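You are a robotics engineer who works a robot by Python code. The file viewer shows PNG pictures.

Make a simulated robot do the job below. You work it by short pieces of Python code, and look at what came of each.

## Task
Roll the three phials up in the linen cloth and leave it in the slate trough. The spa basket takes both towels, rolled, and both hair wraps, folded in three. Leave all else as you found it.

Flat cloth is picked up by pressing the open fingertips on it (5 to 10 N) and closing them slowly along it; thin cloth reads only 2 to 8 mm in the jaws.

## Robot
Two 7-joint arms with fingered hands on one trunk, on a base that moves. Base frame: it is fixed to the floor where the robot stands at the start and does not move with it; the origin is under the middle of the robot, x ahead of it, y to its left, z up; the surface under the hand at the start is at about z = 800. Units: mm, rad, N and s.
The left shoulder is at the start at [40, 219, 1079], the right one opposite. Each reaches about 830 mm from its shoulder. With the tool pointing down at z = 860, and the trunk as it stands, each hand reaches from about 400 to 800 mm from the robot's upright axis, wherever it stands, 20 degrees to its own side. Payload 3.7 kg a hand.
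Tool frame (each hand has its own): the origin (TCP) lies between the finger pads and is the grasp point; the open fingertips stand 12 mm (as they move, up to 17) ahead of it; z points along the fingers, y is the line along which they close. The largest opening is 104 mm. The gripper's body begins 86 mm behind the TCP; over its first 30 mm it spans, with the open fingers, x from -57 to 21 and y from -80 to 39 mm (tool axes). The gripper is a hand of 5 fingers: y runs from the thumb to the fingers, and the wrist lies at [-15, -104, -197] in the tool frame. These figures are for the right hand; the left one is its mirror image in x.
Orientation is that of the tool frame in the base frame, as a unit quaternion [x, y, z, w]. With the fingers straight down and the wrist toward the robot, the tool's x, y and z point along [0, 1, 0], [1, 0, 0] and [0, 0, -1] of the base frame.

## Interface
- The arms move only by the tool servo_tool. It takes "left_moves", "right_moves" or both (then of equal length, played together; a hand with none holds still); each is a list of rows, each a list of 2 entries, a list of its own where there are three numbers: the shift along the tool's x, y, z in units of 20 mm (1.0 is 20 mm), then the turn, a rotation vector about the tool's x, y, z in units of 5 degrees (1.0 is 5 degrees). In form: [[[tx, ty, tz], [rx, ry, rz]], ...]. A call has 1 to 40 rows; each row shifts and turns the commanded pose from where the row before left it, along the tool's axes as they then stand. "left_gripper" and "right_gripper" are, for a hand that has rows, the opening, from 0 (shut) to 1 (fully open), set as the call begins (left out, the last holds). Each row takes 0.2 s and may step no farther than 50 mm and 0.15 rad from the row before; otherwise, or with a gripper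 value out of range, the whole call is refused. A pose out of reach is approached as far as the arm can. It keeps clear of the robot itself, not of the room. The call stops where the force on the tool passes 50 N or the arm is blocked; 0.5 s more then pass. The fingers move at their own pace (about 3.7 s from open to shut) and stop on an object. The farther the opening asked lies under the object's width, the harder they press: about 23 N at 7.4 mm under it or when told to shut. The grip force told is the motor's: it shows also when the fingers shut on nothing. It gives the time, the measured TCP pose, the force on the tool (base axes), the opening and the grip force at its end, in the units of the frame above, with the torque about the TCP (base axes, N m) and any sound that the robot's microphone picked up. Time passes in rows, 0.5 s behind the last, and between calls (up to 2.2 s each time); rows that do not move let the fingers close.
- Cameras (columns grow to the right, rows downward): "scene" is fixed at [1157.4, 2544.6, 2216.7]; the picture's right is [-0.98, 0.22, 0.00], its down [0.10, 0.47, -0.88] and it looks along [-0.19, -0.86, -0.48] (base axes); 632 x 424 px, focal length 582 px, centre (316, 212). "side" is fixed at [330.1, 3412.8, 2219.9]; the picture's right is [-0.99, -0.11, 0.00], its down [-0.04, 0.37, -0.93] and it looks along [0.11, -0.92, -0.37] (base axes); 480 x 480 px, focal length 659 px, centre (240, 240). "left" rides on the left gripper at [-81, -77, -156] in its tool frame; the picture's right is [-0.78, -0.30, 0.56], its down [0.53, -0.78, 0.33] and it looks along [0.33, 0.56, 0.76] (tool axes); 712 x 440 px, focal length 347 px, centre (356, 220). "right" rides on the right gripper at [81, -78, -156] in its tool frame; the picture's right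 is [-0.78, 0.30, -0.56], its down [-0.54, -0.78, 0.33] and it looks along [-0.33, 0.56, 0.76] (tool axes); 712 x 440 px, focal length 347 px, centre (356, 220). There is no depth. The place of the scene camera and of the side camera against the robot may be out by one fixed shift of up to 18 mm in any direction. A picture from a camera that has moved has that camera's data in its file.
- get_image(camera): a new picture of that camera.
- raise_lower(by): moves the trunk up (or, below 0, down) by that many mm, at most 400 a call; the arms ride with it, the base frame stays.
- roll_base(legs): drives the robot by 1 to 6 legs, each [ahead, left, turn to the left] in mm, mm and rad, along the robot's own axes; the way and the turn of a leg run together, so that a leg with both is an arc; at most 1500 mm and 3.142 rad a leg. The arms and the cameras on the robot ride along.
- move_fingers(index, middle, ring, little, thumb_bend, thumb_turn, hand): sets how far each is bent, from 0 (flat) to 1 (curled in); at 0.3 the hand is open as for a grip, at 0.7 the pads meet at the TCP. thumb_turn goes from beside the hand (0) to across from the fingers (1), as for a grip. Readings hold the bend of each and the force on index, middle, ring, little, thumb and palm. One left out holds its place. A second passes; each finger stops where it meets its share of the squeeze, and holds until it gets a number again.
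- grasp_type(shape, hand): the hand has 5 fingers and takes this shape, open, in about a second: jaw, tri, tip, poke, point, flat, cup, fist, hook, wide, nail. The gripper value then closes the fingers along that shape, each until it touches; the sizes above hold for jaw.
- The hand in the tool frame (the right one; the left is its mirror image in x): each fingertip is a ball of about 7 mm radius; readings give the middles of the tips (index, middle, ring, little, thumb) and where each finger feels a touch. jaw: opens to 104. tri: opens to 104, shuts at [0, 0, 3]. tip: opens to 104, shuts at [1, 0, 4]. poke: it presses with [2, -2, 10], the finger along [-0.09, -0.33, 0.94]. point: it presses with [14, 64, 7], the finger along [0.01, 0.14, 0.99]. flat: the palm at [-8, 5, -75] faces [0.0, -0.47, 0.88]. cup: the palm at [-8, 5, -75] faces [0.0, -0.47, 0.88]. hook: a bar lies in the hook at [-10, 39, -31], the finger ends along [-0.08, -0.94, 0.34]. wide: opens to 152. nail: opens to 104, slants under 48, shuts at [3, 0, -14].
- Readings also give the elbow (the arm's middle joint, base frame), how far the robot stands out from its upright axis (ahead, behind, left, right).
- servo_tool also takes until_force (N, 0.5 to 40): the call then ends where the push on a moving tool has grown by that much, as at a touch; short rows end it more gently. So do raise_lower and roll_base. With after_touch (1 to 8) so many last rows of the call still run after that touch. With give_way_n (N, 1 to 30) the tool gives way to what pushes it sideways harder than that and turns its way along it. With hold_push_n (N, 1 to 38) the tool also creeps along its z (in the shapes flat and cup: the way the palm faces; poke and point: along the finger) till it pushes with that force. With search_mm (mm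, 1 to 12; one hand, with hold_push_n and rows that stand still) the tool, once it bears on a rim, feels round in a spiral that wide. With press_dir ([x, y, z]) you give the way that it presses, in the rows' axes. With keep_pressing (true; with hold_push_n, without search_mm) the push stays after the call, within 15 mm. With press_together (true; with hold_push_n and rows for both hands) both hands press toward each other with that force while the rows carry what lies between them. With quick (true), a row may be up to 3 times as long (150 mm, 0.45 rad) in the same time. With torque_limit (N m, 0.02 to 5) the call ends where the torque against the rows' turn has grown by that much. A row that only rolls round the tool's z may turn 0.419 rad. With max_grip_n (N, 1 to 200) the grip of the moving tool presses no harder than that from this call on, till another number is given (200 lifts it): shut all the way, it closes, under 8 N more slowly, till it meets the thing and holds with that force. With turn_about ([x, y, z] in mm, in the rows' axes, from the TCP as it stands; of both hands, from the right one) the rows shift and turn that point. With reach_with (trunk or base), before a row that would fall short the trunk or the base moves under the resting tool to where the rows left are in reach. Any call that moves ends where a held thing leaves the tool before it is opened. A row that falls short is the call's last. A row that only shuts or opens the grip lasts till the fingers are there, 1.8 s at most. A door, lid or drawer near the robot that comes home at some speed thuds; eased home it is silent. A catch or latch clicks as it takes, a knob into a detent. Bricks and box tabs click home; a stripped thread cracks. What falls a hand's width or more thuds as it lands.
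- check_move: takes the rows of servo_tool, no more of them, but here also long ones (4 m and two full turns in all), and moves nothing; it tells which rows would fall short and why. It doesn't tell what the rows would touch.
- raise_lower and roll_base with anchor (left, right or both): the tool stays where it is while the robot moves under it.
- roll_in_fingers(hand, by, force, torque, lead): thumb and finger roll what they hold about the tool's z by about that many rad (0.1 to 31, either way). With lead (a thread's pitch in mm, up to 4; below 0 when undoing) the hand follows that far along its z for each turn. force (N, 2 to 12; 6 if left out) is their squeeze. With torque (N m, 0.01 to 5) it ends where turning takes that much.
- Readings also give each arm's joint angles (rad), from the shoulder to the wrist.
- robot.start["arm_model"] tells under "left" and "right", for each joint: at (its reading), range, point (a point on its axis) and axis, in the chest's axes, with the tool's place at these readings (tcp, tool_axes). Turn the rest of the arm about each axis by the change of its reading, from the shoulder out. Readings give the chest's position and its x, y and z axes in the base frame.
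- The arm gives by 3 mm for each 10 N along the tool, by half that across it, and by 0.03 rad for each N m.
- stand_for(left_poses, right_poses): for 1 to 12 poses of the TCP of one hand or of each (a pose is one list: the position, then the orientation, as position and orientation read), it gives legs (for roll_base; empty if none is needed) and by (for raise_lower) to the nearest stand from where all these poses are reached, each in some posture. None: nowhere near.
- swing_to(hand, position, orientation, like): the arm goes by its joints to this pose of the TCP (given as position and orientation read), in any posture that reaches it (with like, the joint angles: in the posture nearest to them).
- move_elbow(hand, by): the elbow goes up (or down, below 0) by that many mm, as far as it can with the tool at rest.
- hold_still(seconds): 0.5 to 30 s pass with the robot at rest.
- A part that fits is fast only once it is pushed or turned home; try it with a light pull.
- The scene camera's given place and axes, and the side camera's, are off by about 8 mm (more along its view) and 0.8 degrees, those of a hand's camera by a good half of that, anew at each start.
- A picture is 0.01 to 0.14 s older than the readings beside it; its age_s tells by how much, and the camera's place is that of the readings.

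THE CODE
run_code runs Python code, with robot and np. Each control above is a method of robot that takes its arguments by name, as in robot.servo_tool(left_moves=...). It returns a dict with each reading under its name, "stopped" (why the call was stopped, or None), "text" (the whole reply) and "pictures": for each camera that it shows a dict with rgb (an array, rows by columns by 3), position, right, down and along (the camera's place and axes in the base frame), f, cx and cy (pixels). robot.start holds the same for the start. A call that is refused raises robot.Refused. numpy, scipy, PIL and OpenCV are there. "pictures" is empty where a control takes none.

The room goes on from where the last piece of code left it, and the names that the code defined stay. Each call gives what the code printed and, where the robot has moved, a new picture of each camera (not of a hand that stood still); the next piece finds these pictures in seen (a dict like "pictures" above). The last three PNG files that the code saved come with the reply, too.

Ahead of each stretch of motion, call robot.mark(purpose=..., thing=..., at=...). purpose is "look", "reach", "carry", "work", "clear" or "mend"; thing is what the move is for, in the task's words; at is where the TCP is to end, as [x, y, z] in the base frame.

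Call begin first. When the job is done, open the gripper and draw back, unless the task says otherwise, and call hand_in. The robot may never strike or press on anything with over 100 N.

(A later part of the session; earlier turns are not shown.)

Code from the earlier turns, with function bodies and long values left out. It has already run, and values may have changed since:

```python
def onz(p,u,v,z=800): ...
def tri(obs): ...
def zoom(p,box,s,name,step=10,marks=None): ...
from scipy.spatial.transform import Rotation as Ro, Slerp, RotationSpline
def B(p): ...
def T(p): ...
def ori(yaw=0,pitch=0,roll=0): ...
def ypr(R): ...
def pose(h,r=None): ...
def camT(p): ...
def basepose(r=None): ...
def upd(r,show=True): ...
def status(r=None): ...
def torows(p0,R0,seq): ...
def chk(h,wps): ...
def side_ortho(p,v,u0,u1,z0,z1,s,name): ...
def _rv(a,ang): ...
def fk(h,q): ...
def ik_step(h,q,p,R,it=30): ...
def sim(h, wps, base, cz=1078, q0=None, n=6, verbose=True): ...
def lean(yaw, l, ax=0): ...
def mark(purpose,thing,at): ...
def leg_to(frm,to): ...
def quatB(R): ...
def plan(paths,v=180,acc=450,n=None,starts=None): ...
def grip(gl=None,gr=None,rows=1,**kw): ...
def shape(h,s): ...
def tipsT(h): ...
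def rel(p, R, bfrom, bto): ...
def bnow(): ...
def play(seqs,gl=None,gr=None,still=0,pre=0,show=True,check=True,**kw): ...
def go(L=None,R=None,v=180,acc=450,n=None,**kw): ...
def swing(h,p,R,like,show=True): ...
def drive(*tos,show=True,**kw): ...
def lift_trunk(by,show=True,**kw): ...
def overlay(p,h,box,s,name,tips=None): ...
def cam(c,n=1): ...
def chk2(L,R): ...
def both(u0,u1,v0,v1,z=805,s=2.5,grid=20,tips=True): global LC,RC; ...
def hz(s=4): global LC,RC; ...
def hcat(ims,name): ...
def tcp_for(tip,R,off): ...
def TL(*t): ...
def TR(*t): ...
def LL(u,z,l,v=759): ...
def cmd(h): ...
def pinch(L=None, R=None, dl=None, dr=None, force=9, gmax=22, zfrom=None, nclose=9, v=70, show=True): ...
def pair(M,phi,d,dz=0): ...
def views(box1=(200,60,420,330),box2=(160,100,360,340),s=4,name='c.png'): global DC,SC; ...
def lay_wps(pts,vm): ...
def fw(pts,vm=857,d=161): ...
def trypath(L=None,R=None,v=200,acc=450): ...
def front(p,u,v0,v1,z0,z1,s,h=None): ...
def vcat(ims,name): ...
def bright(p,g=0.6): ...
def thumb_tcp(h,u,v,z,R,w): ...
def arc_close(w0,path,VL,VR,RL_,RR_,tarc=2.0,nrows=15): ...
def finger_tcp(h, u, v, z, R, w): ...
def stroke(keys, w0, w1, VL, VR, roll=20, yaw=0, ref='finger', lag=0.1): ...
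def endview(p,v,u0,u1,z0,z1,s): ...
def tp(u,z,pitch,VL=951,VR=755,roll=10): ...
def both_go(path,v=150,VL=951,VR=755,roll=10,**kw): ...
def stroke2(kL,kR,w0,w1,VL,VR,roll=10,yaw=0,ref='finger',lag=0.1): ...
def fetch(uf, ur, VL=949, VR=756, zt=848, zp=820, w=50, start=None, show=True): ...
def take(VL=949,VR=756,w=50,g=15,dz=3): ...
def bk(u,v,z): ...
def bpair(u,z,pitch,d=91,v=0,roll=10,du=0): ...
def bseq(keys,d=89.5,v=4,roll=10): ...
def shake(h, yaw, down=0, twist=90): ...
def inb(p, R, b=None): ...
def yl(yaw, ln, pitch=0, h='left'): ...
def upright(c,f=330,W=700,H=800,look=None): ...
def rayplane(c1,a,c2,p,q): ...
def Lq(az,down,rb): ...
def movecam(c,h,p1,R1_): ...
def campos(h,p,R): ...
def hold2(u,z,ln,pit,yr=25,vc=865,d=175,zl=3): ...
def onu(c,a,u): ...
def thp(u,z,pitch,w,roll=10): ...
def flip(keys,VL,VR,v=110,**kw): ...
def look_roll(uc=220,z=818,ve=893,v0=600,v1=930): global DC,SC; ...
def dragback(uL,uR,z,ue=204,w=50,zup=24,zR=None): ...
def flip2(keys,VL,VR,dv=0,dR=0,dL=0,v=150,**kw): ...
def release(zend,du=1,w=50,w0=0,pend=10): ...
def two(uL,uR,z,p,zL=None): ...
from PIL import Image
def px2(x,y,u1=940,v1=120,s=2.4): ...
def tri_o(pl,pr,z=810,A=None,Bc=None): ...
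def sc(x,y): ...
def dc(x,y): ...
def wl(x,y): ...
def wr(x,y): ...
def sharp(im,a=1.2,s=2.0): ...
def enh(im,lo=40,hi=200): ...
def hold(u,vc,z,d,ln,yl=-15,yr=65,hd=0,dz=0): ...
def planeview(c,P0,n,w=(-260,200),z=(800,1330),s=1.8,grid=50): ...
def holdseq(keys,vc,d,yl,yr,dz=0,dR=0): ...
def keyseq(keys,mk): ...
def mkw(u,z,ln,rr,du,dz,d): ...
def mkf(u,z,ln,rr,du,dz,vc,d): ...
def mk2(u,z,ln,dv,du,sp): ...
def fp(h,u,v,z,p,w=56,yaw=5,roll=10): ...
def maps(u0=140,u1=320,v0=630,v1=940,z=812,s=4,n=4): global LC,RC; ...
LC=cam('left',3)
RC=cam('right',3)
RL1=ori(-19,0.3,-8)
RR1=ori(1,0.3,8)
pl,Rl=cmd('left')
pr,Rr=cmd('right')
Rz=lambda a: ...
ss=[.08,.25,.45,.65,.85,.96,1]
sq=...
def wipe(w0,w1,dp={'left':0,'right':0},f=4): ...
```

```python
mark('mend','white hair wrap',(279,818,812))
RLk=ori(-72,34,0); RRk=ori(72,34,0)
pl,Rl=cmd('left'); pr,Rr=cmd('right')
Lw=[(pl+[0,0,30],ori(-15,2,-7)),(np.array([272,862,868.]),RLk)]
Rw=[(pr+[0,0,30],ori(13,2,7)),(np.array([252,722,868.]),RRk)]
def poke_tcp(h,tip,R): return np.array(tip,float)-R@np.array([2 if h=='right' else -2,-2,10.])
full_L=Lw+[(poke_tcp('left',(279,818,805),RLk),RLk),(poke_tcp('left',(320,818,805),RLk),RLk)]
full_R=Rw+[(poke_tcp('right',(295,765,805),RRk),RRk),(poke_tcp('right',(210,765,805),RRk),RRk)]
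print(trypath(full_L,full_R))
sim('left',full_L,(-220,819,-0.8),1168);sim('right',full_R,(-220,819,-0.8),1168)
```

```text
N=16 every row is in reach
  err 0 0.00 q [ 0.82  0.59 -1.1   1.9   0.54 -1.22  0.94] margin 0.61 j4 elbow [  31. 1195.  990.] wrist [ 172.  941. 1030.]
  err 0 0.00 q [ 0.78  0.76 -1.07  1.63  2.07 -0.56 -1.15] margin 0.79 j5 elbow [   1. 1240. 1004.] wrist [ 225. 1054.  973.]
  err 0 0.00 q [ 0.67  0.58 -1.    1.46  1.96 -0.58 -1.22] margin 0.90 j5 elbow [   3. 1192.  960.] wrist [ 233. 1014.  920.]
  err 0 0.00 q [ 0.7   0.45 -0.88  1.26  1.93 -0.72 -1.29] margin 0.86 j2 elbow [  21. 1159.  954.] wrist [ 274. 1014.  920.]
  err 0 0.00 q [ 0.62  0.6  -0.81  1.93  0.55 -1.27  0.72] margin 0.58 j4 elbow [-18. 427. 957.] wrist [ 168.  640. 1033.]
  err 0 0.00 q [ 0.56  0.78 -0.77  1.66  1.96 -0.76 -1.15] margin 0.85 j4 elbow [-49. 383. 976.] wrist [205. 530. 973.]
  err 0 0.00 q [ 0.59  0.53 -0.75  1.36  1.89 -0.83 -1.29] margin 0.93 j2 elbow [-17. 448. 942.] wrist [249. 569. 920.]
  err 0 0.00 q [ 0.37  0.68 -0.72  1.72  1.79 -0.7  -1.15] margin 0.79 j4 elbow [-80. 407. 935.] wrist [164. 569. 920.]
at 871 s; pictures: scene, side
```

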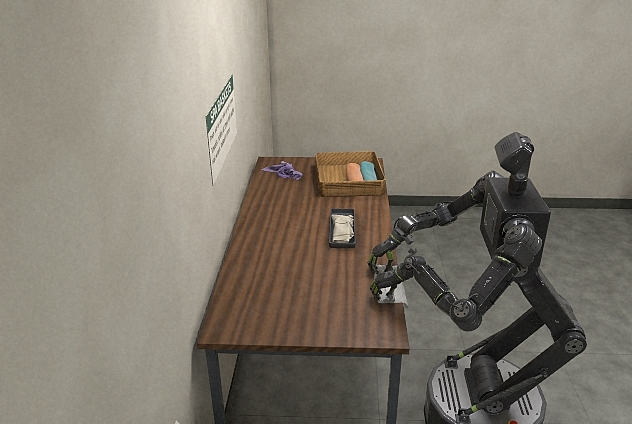

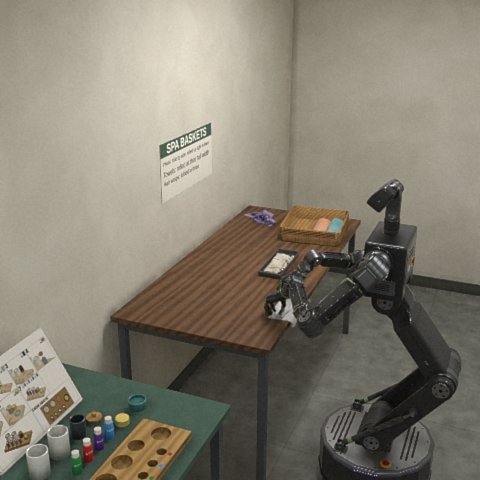

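```python
r=go(L=Lw,R=Rw,v=200,acc=400,show=False)
shape('left','poke'); shape('right','poke'); status()
for h in('left','right'): print(tipsT(h).round(1))
maps(160,340,z=808)
hcat([Image.fromarray(LC['rgb']),Image.fromarray(RC['rgb'])],'c.png')
```

```text
t=877.2 stopped: None | base u,v,deg -220 819 -0.8 chest z 1168
  L [270.4 862.3 867. ] ypr [-72.8  34.1   0.4] F [ 0.7 -0.7 -0.6] w 0.0 gf 0.0 ff [0.0, 0.0, 0.0, 0.0, 0.1, 0.1] elb [  -1. 1243. 1005.]
  R [252.8 723.  867.3] ypr [72.3 33.5  0.3] F [0.9 0.1 0.7] w 0.0 gf 0.0 ff [0.0, 0.0, 0.0, 0.1, 0.1, 0.0] elb [-53. 395. 960.]
[[268.6 859.1 864.7]
 [269.3 892.9 903.6]
 [283.8 904.6 909.4]
 [293.2 913.  912.3]
 [258.2 884.6 899.5]]
[[252.7 728.2 865.8]
 [253.8 694.7 901.6]
 [265.9 683.1 904.7]
 [276.9 674.4 911.2]
 [237.1 706.6 900. ]]
at 877 s; pictures: scene, right, left, side, a.png, b.png, c.png
```

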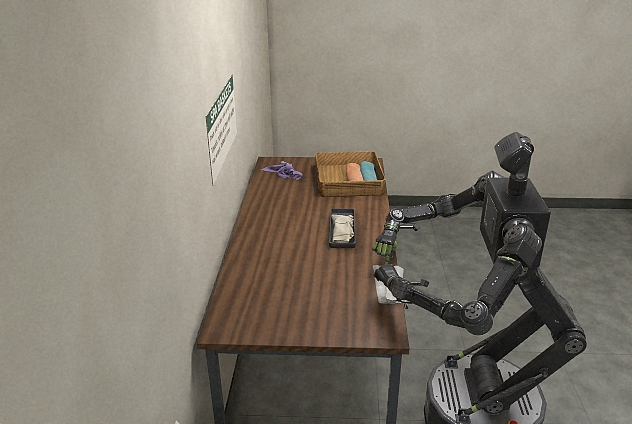

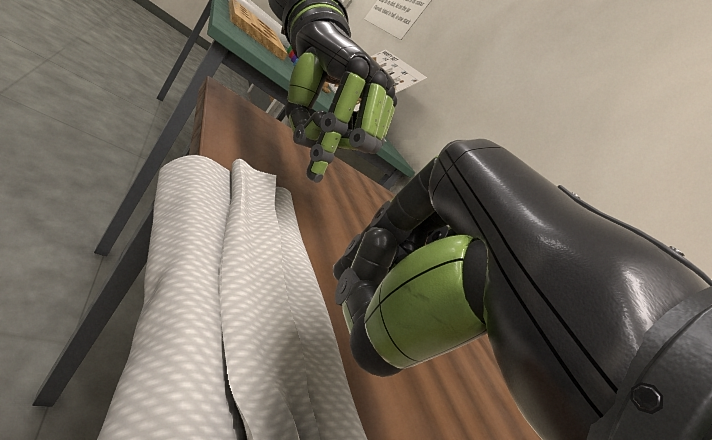

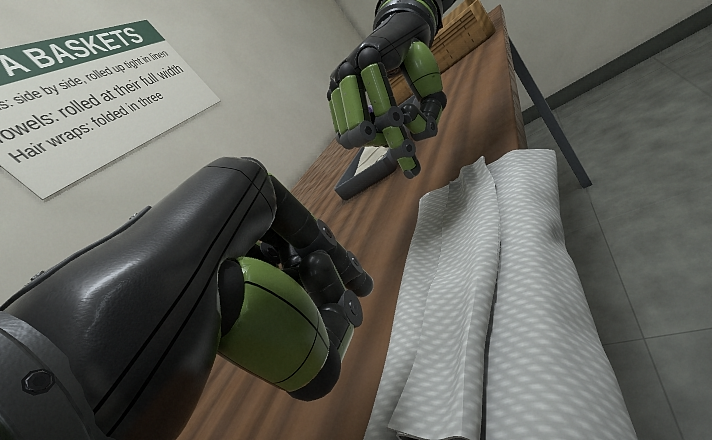

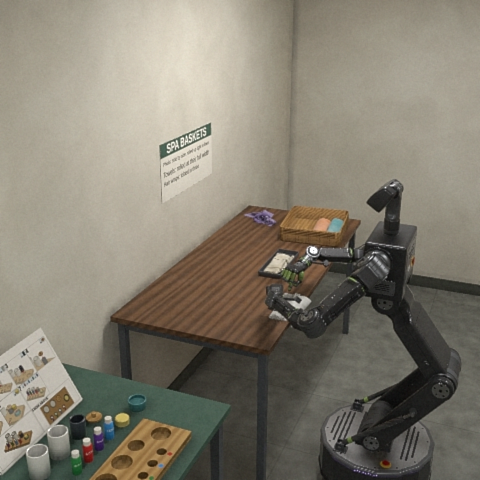

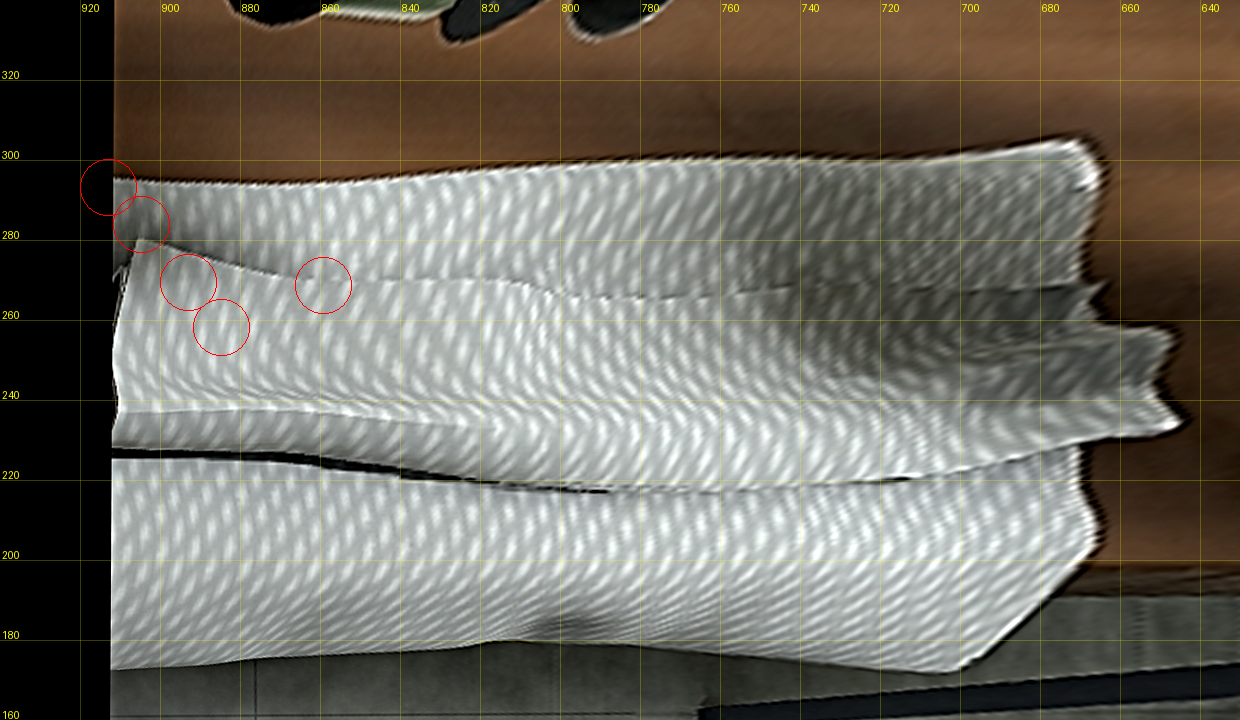

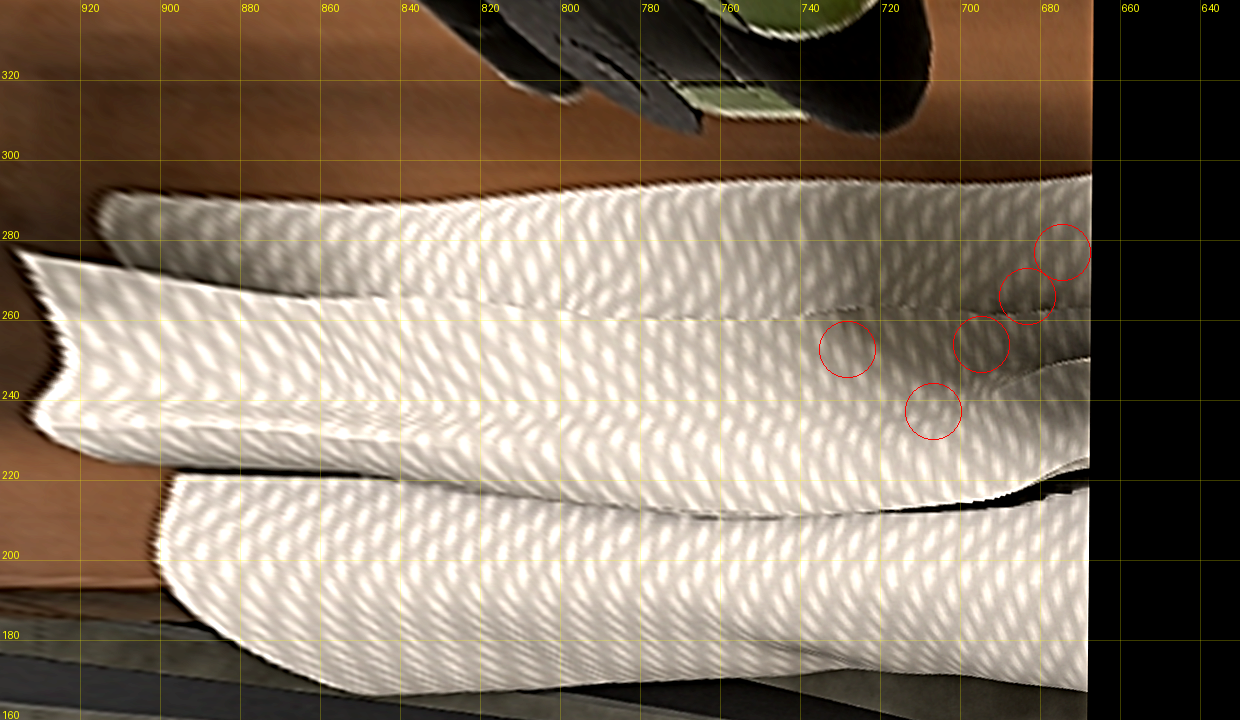

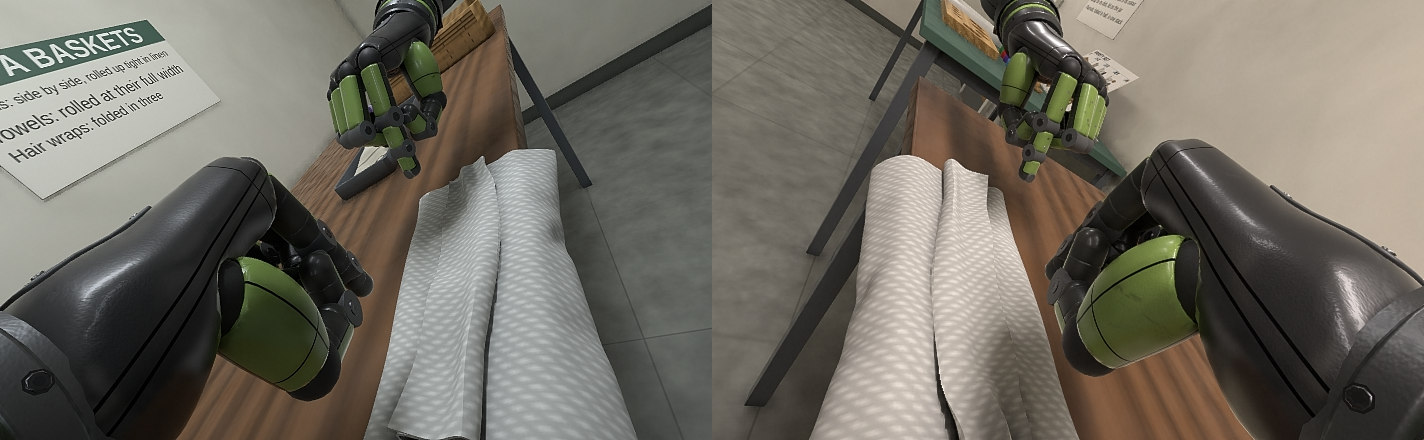

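```python
dn=lambda R: (R.T@np.array([0,0,-1.])).tolist()
r=go(L=[(np.array([280,828,835.]),RLk),(np.array([283,821,814.]),RLk)],R=[(np.array([268,738,855.]),RRk),(np.array([290,748,845.]),RRk)],v=110,show=False)
r=play({'left':[]},still=5,hold_push_n=6,press_dir=dn(RLk))
pl,Rl=cmd('left')
r=play({'left':[(pl+np.array([40,0,0])*s,Rl) for s in(.08,.28,.5,.72,.92,1)]},still=2,hold_push_n=6,press_dir=dn(RLk),keep_pressing=True)
print(tipsT('left')[0],tipsT('right')[0])
maps(160,360,z=808)
```

```text
t=880.1 stopped: None | base u,v,deg -220 819 -0.8 chest z 1168
  L [282.9 820.1 810.4] ypr [-73.1  34.9   0.6] F [-0.1 -1.2  4.7] w 0.0 gf 0.1 ff [0.0, 0.1, 0.0, 0.1, 0.0, 0.0] elb [  10. 1194.  968.]
  R [288.8 748.6 844.5] ypr [72.3 33.5  0.3] F [0.6 0.6 0.8] w 0.0 gf 0.1 ff [0.1, 0.0, 0.0, 0.0, 0.0, 0.1] elb [-23. 433. 949.]
   > left joints allow a turn about the tool's z of: [2.443, -0.349]
t=882.2 stopped: None | base u,v,deg -220 819 -0.8 chest z 1168
  L [323.  819.2 811.6] ypr [-73.1  34.8   0.6] F [ 0.8 -2.3  5.5] w 0.0 gf 0.1 ff [0.0, 0.1, 0.0, 0.0, 0.0, 0.0] elb [  31. 1166.  969.]
  R [288.9 748.2 844.5] ypr [72.3 33.5  0.3] F [0.8 0.4 0.6] w 0.0 gf 0.0 ff [0.1, 0.0, 0.0, 0.0, 0.0, 0.0] elb [-23. 433. 949.]
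   > left joints allow a turn about the tool's z of: [1.92, -0.349]
[320.  818.3 809. ] [287.7 750.2 842.1]
at 882 s; pictures: scene, right, left, side, a.png, b.png
```

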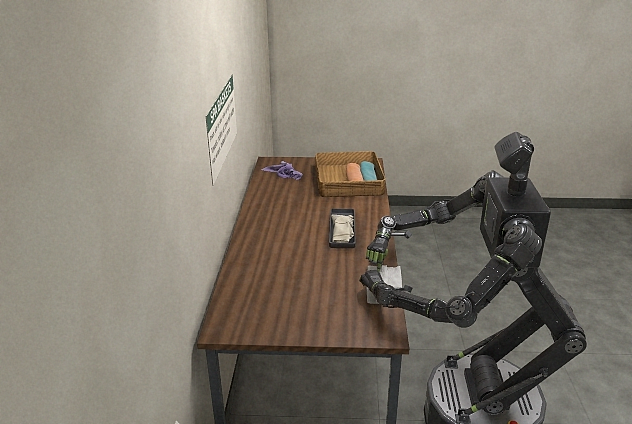

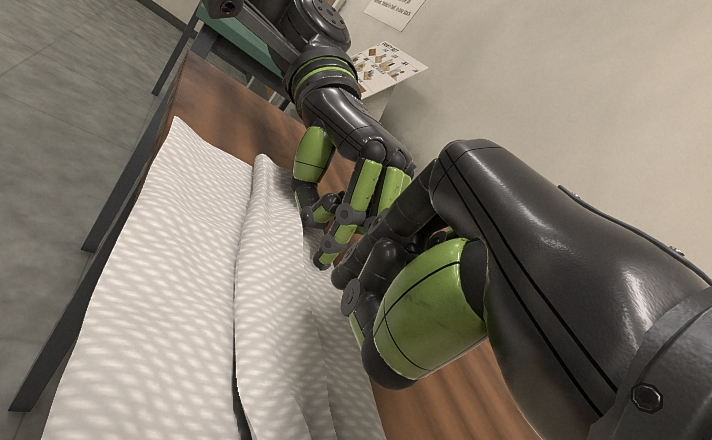

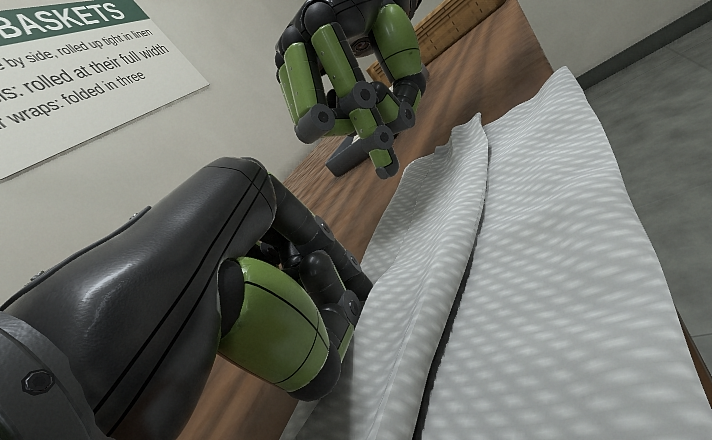

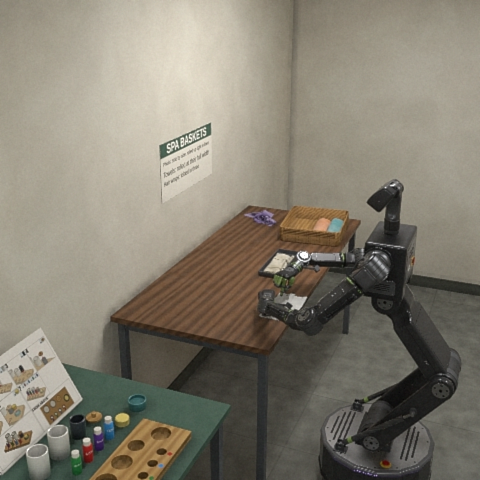

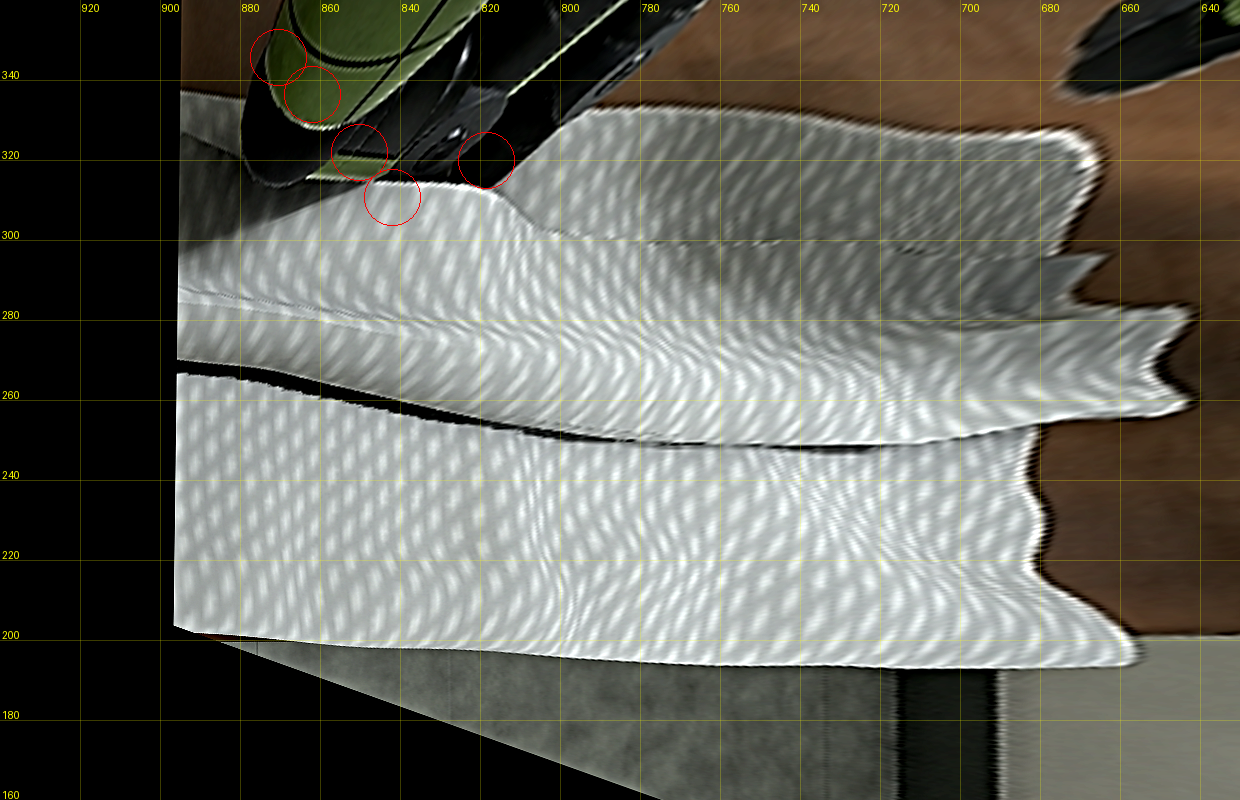

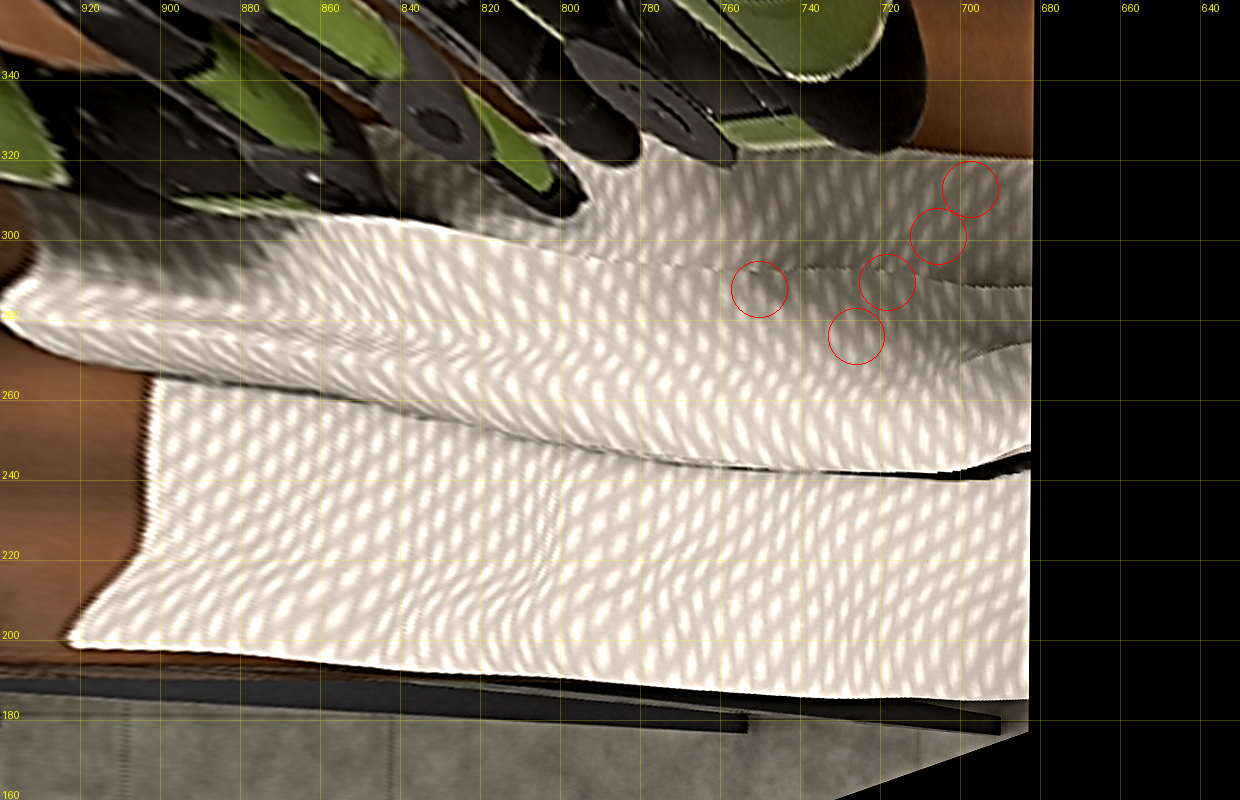

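```python
mark('mend','white hair wrap',(201,757,811))
r=go(R=[(np.array([286,756,826.]),RRk),(np.array([286,757,813.]),RRk)],v=70,show=False)
r=play({'right':[]},still=6,hold_push_n=3,press_dir=dn(RRk))
pr,Rr=cmd('right')
r=play({'right':[(pr+np.array([-42,0,0])*s,Rr) for s in(.08,.25,.45,.65,.85,1)]},still=1,hold_push_n=3,press_dir=dn(RRk))
print(tipsT('left')[0],tipsT('right')[0])
maps(160,360,z=808)
```

```text
t=885.1 stopped: None | base u,v,deg -220 819 -0.8 chest z 1168
  L [323.1 820.4 812.9] ypr [-73.   34.7   0.7] F [-0.5  0.3  5.3] w 0.0 gf 0.1 ff [0.0, 0.0, 0.1, 0.0, 0.0, 0.1] elb [  32. 1168.  970.]
  R [285.6 756.5 810.4] ypr [72.3 33.5  0.3] F [ 0.1 -0.1  3.1] w 0.0 gf 0.0 ff [0.1, 0.1, 0.1, 0.0, 0.0, 0.0] elb [-27. 445. 938.]
   > right joints allow a turn about the tool's z of: [0.349, -2.269]
t=887.0 stopped: None | base u,v,deg -220 819 -0.8 chest z 1168
  L [323.4 819.9 813.2] ypr [-73.1  34.8   0.6] F [-0.  -1.1  5.4] w 0.0 gf 0.0 ff [0.0, 0.0, 0.0, 0.0, 0.1, 0.1] elb [  32. 1167.  970.]
  R [244.  756.1 810.8] ypr [72.3 33.5  0.2] F [1.9 1.7 2.9] w 0.0 gf 0.0 ff [0.0, 0.1, 0.1, 0.0, 0.1, 0.0] elb [-58. 422. 934.]
   > right joints allow a turn about the tool's z of: [0.349, -2.618]
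[317.7 825.1 809.8] [243.1 759.3 808.3]
at 887 s; pictures: scene, right, side, a.png, b.png
```

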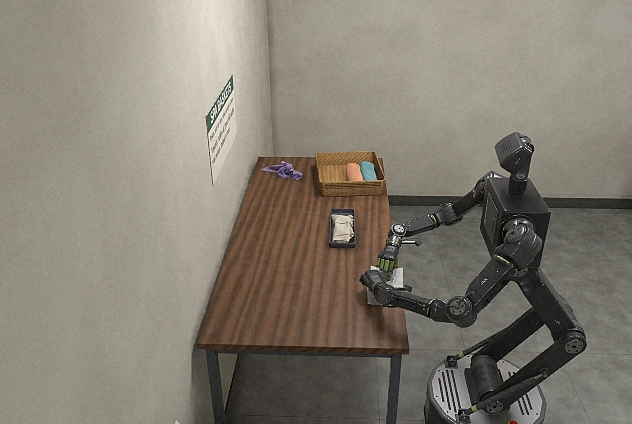

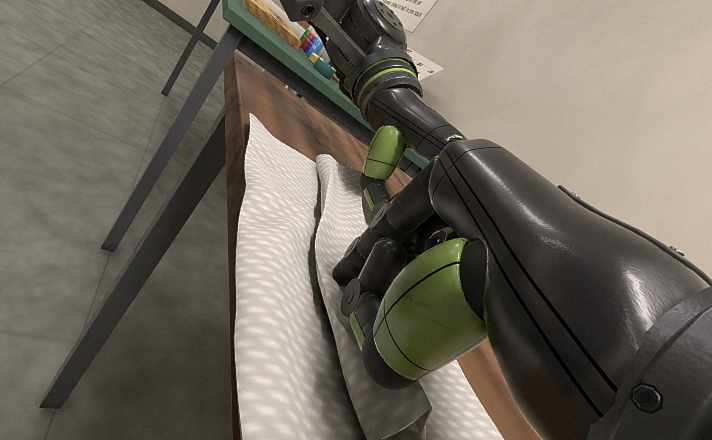

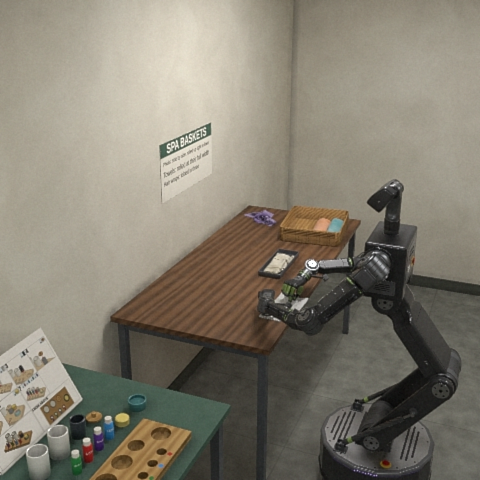

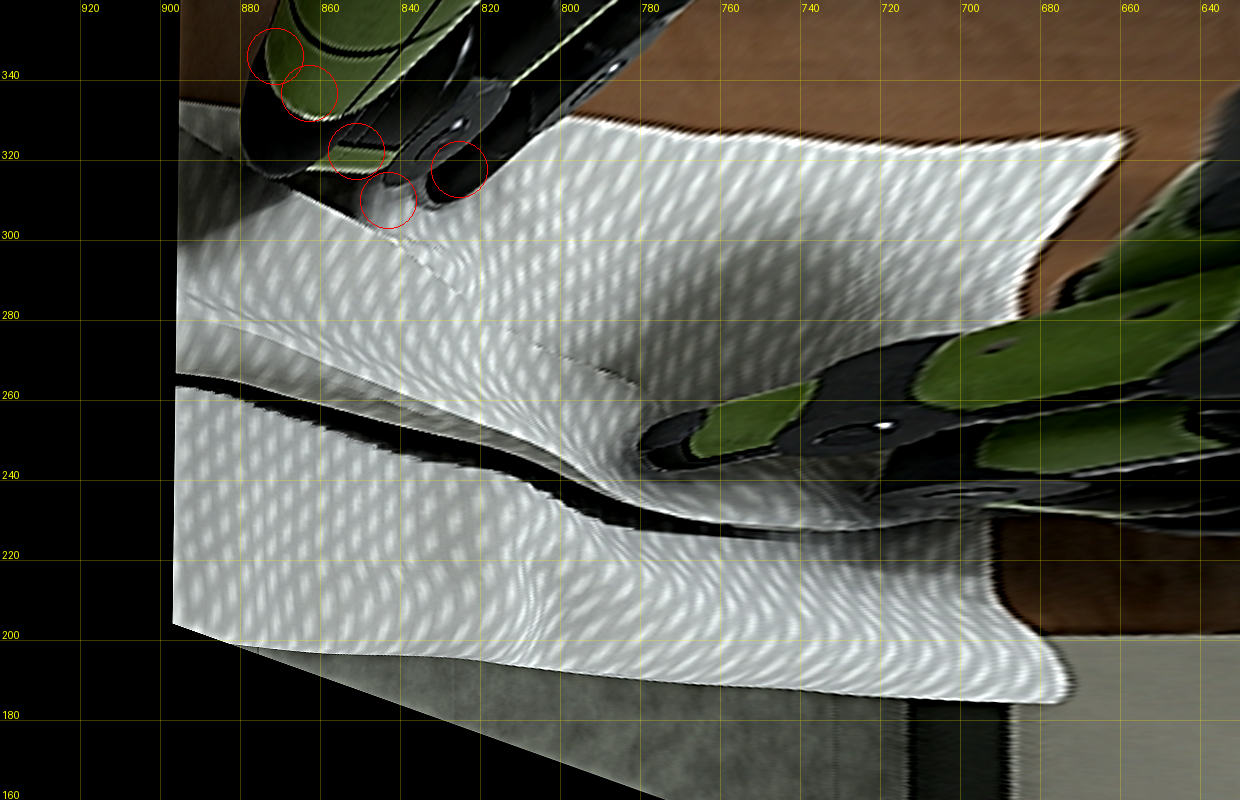

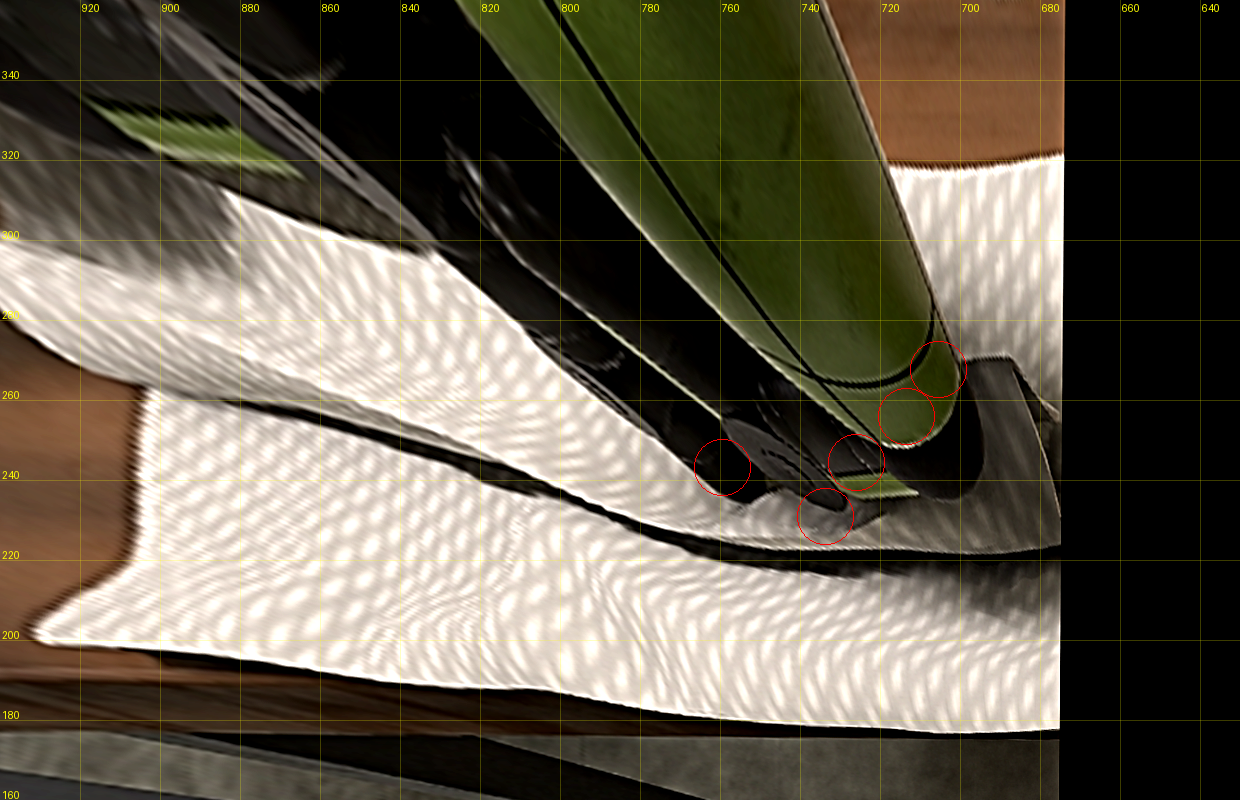

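```python
pr,Rr=cmd('right')
r=play({'right':[(pr+np.array([-43,0,0])*s,Rr) for s in(.1,.28,.48,.68,.88,1)]},still=1,hold_push_n=3,press_dir=dn(RRk))
print(tipsT('left')[0],tipsT('right')[0])
maps(140,360,z=808)
hcat([Image.fromarray(LC['rgb']),Image.fromarray(RC['rgb'])],'c.png')
```

```text
t=889.0 stopped: None | base u,v,deg -220 819 -0.8 chest z 1168
  L [323.2 819.7 813.4] ypr [-73.   34.8   0.7] F [ 0.1 -0.8  6.3] w 0.0 gf 0.1 ff [0.1, 0.1, 0.0, 0.1, 0.0, 0.1] elb [  32. 1167.  970.]
  R [200.6 755.9 811.3] ypr [72.3 33.5  0.2] F [2.2 1.4 3.6] w 0.0 gf 0.1 ff [0.0, 0.2, 0.1, 0.1, 0.0, 0.1] elb [-89. 402. 936.]
   > right joints allow a turn about the tool's z of: [0.349, -2.793]
[317.6 824.8 810. ] [196.5 753.4 808.2]
at 889 s; pictures: scene, right, side, a.png, b.png, c.png
```

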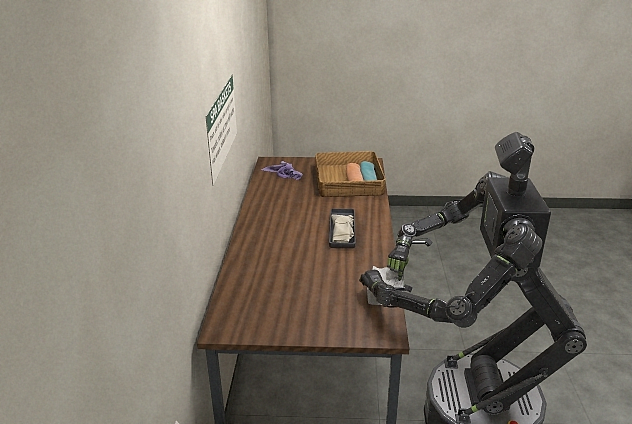

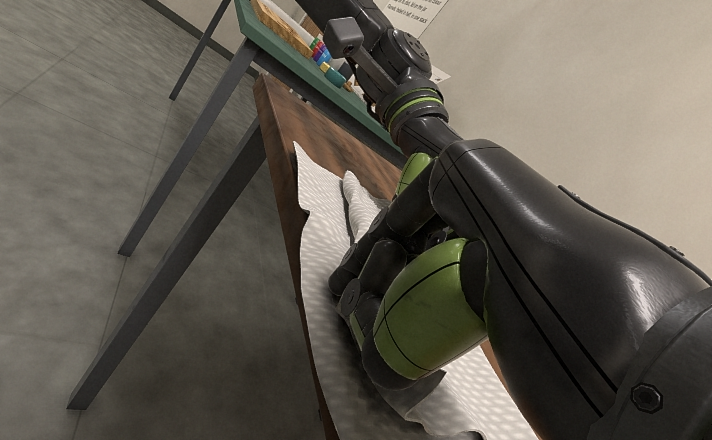

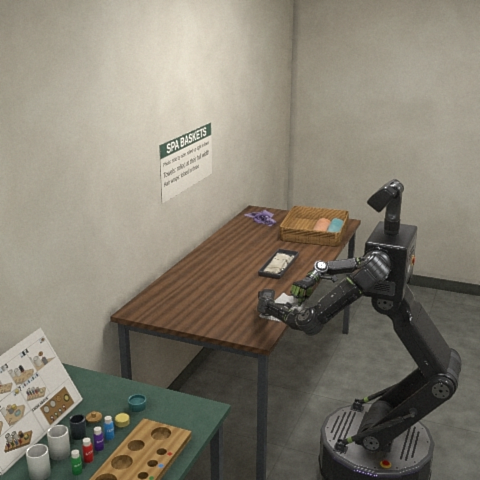

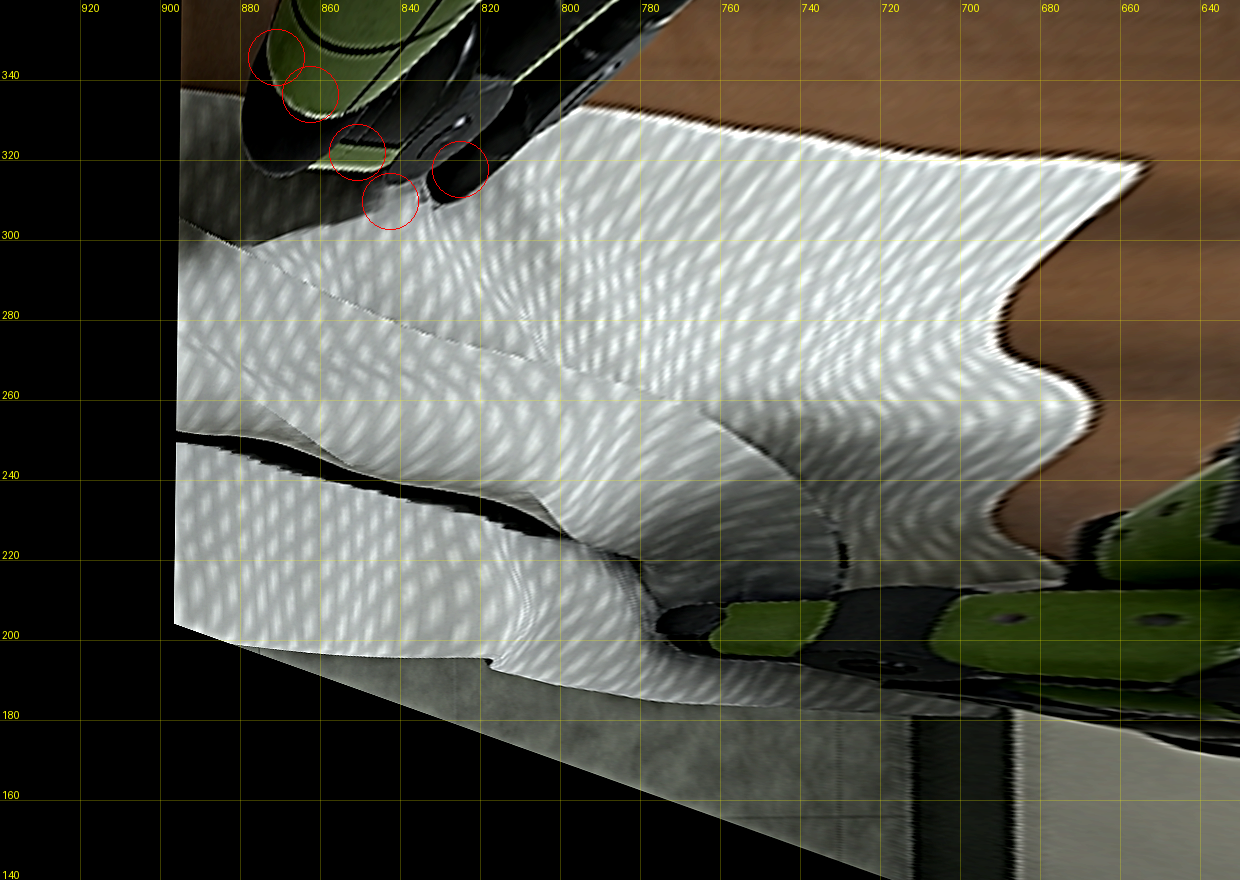

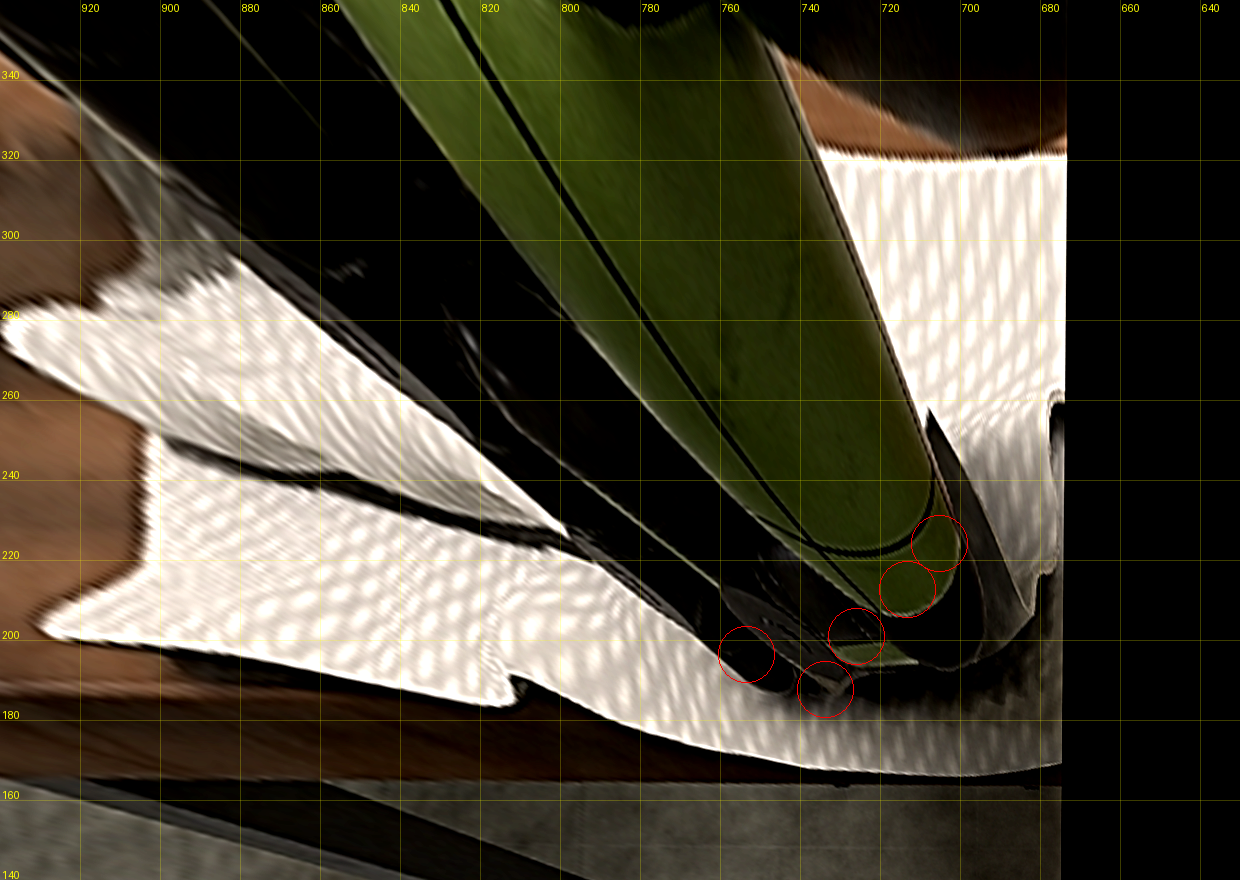

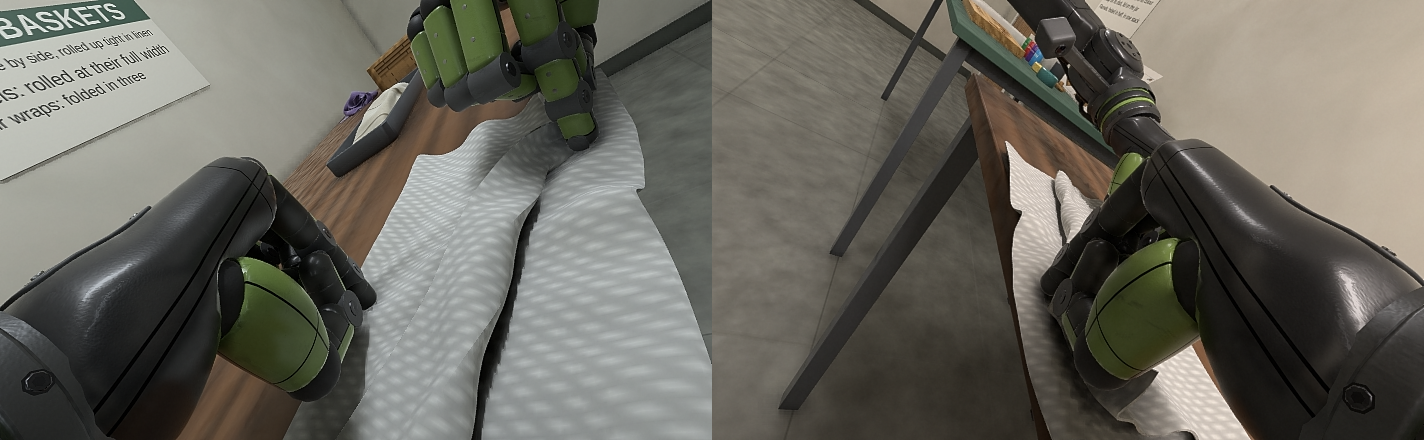

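```python
pr,Rr=cmd('right')
r=go(R=[(pr+[-4,0,22],Rr),(np.array([215,715,862.]),Rr)],v=110,still=1)
maps(140,360,z=808)
views((345,240,425,320),(245,275,320,335),9)
```

```text
t=890.5 stopped: None | base u,v,deg -220 819 -0.8 chest z 1168
  L [323.4 819.4 813.3] ypr [-73.   34.8   0.7] F [ 0.1 -0.5  6.4] w 0.0 gf 0.1 ff [0.0, 0.1, 0.0, 0.0, 0.0, 0.0] elb [  32. 1167.  970.]
  R [216.1 714.8 862.6] ypr [72.3 33.5  0.3] F [0.4 0.4 0.3] w 0.0 gf 0.1 ff [0.1, 0.1, 0.0, 0.0, 0.0, 0.0] elb [-83. 377. 961.]
   > right joints allow a turn about the tool's z of: [0.349, -2.618]
at 891 s; pictures: scene, right, side, a.png, b.png, c.png
```

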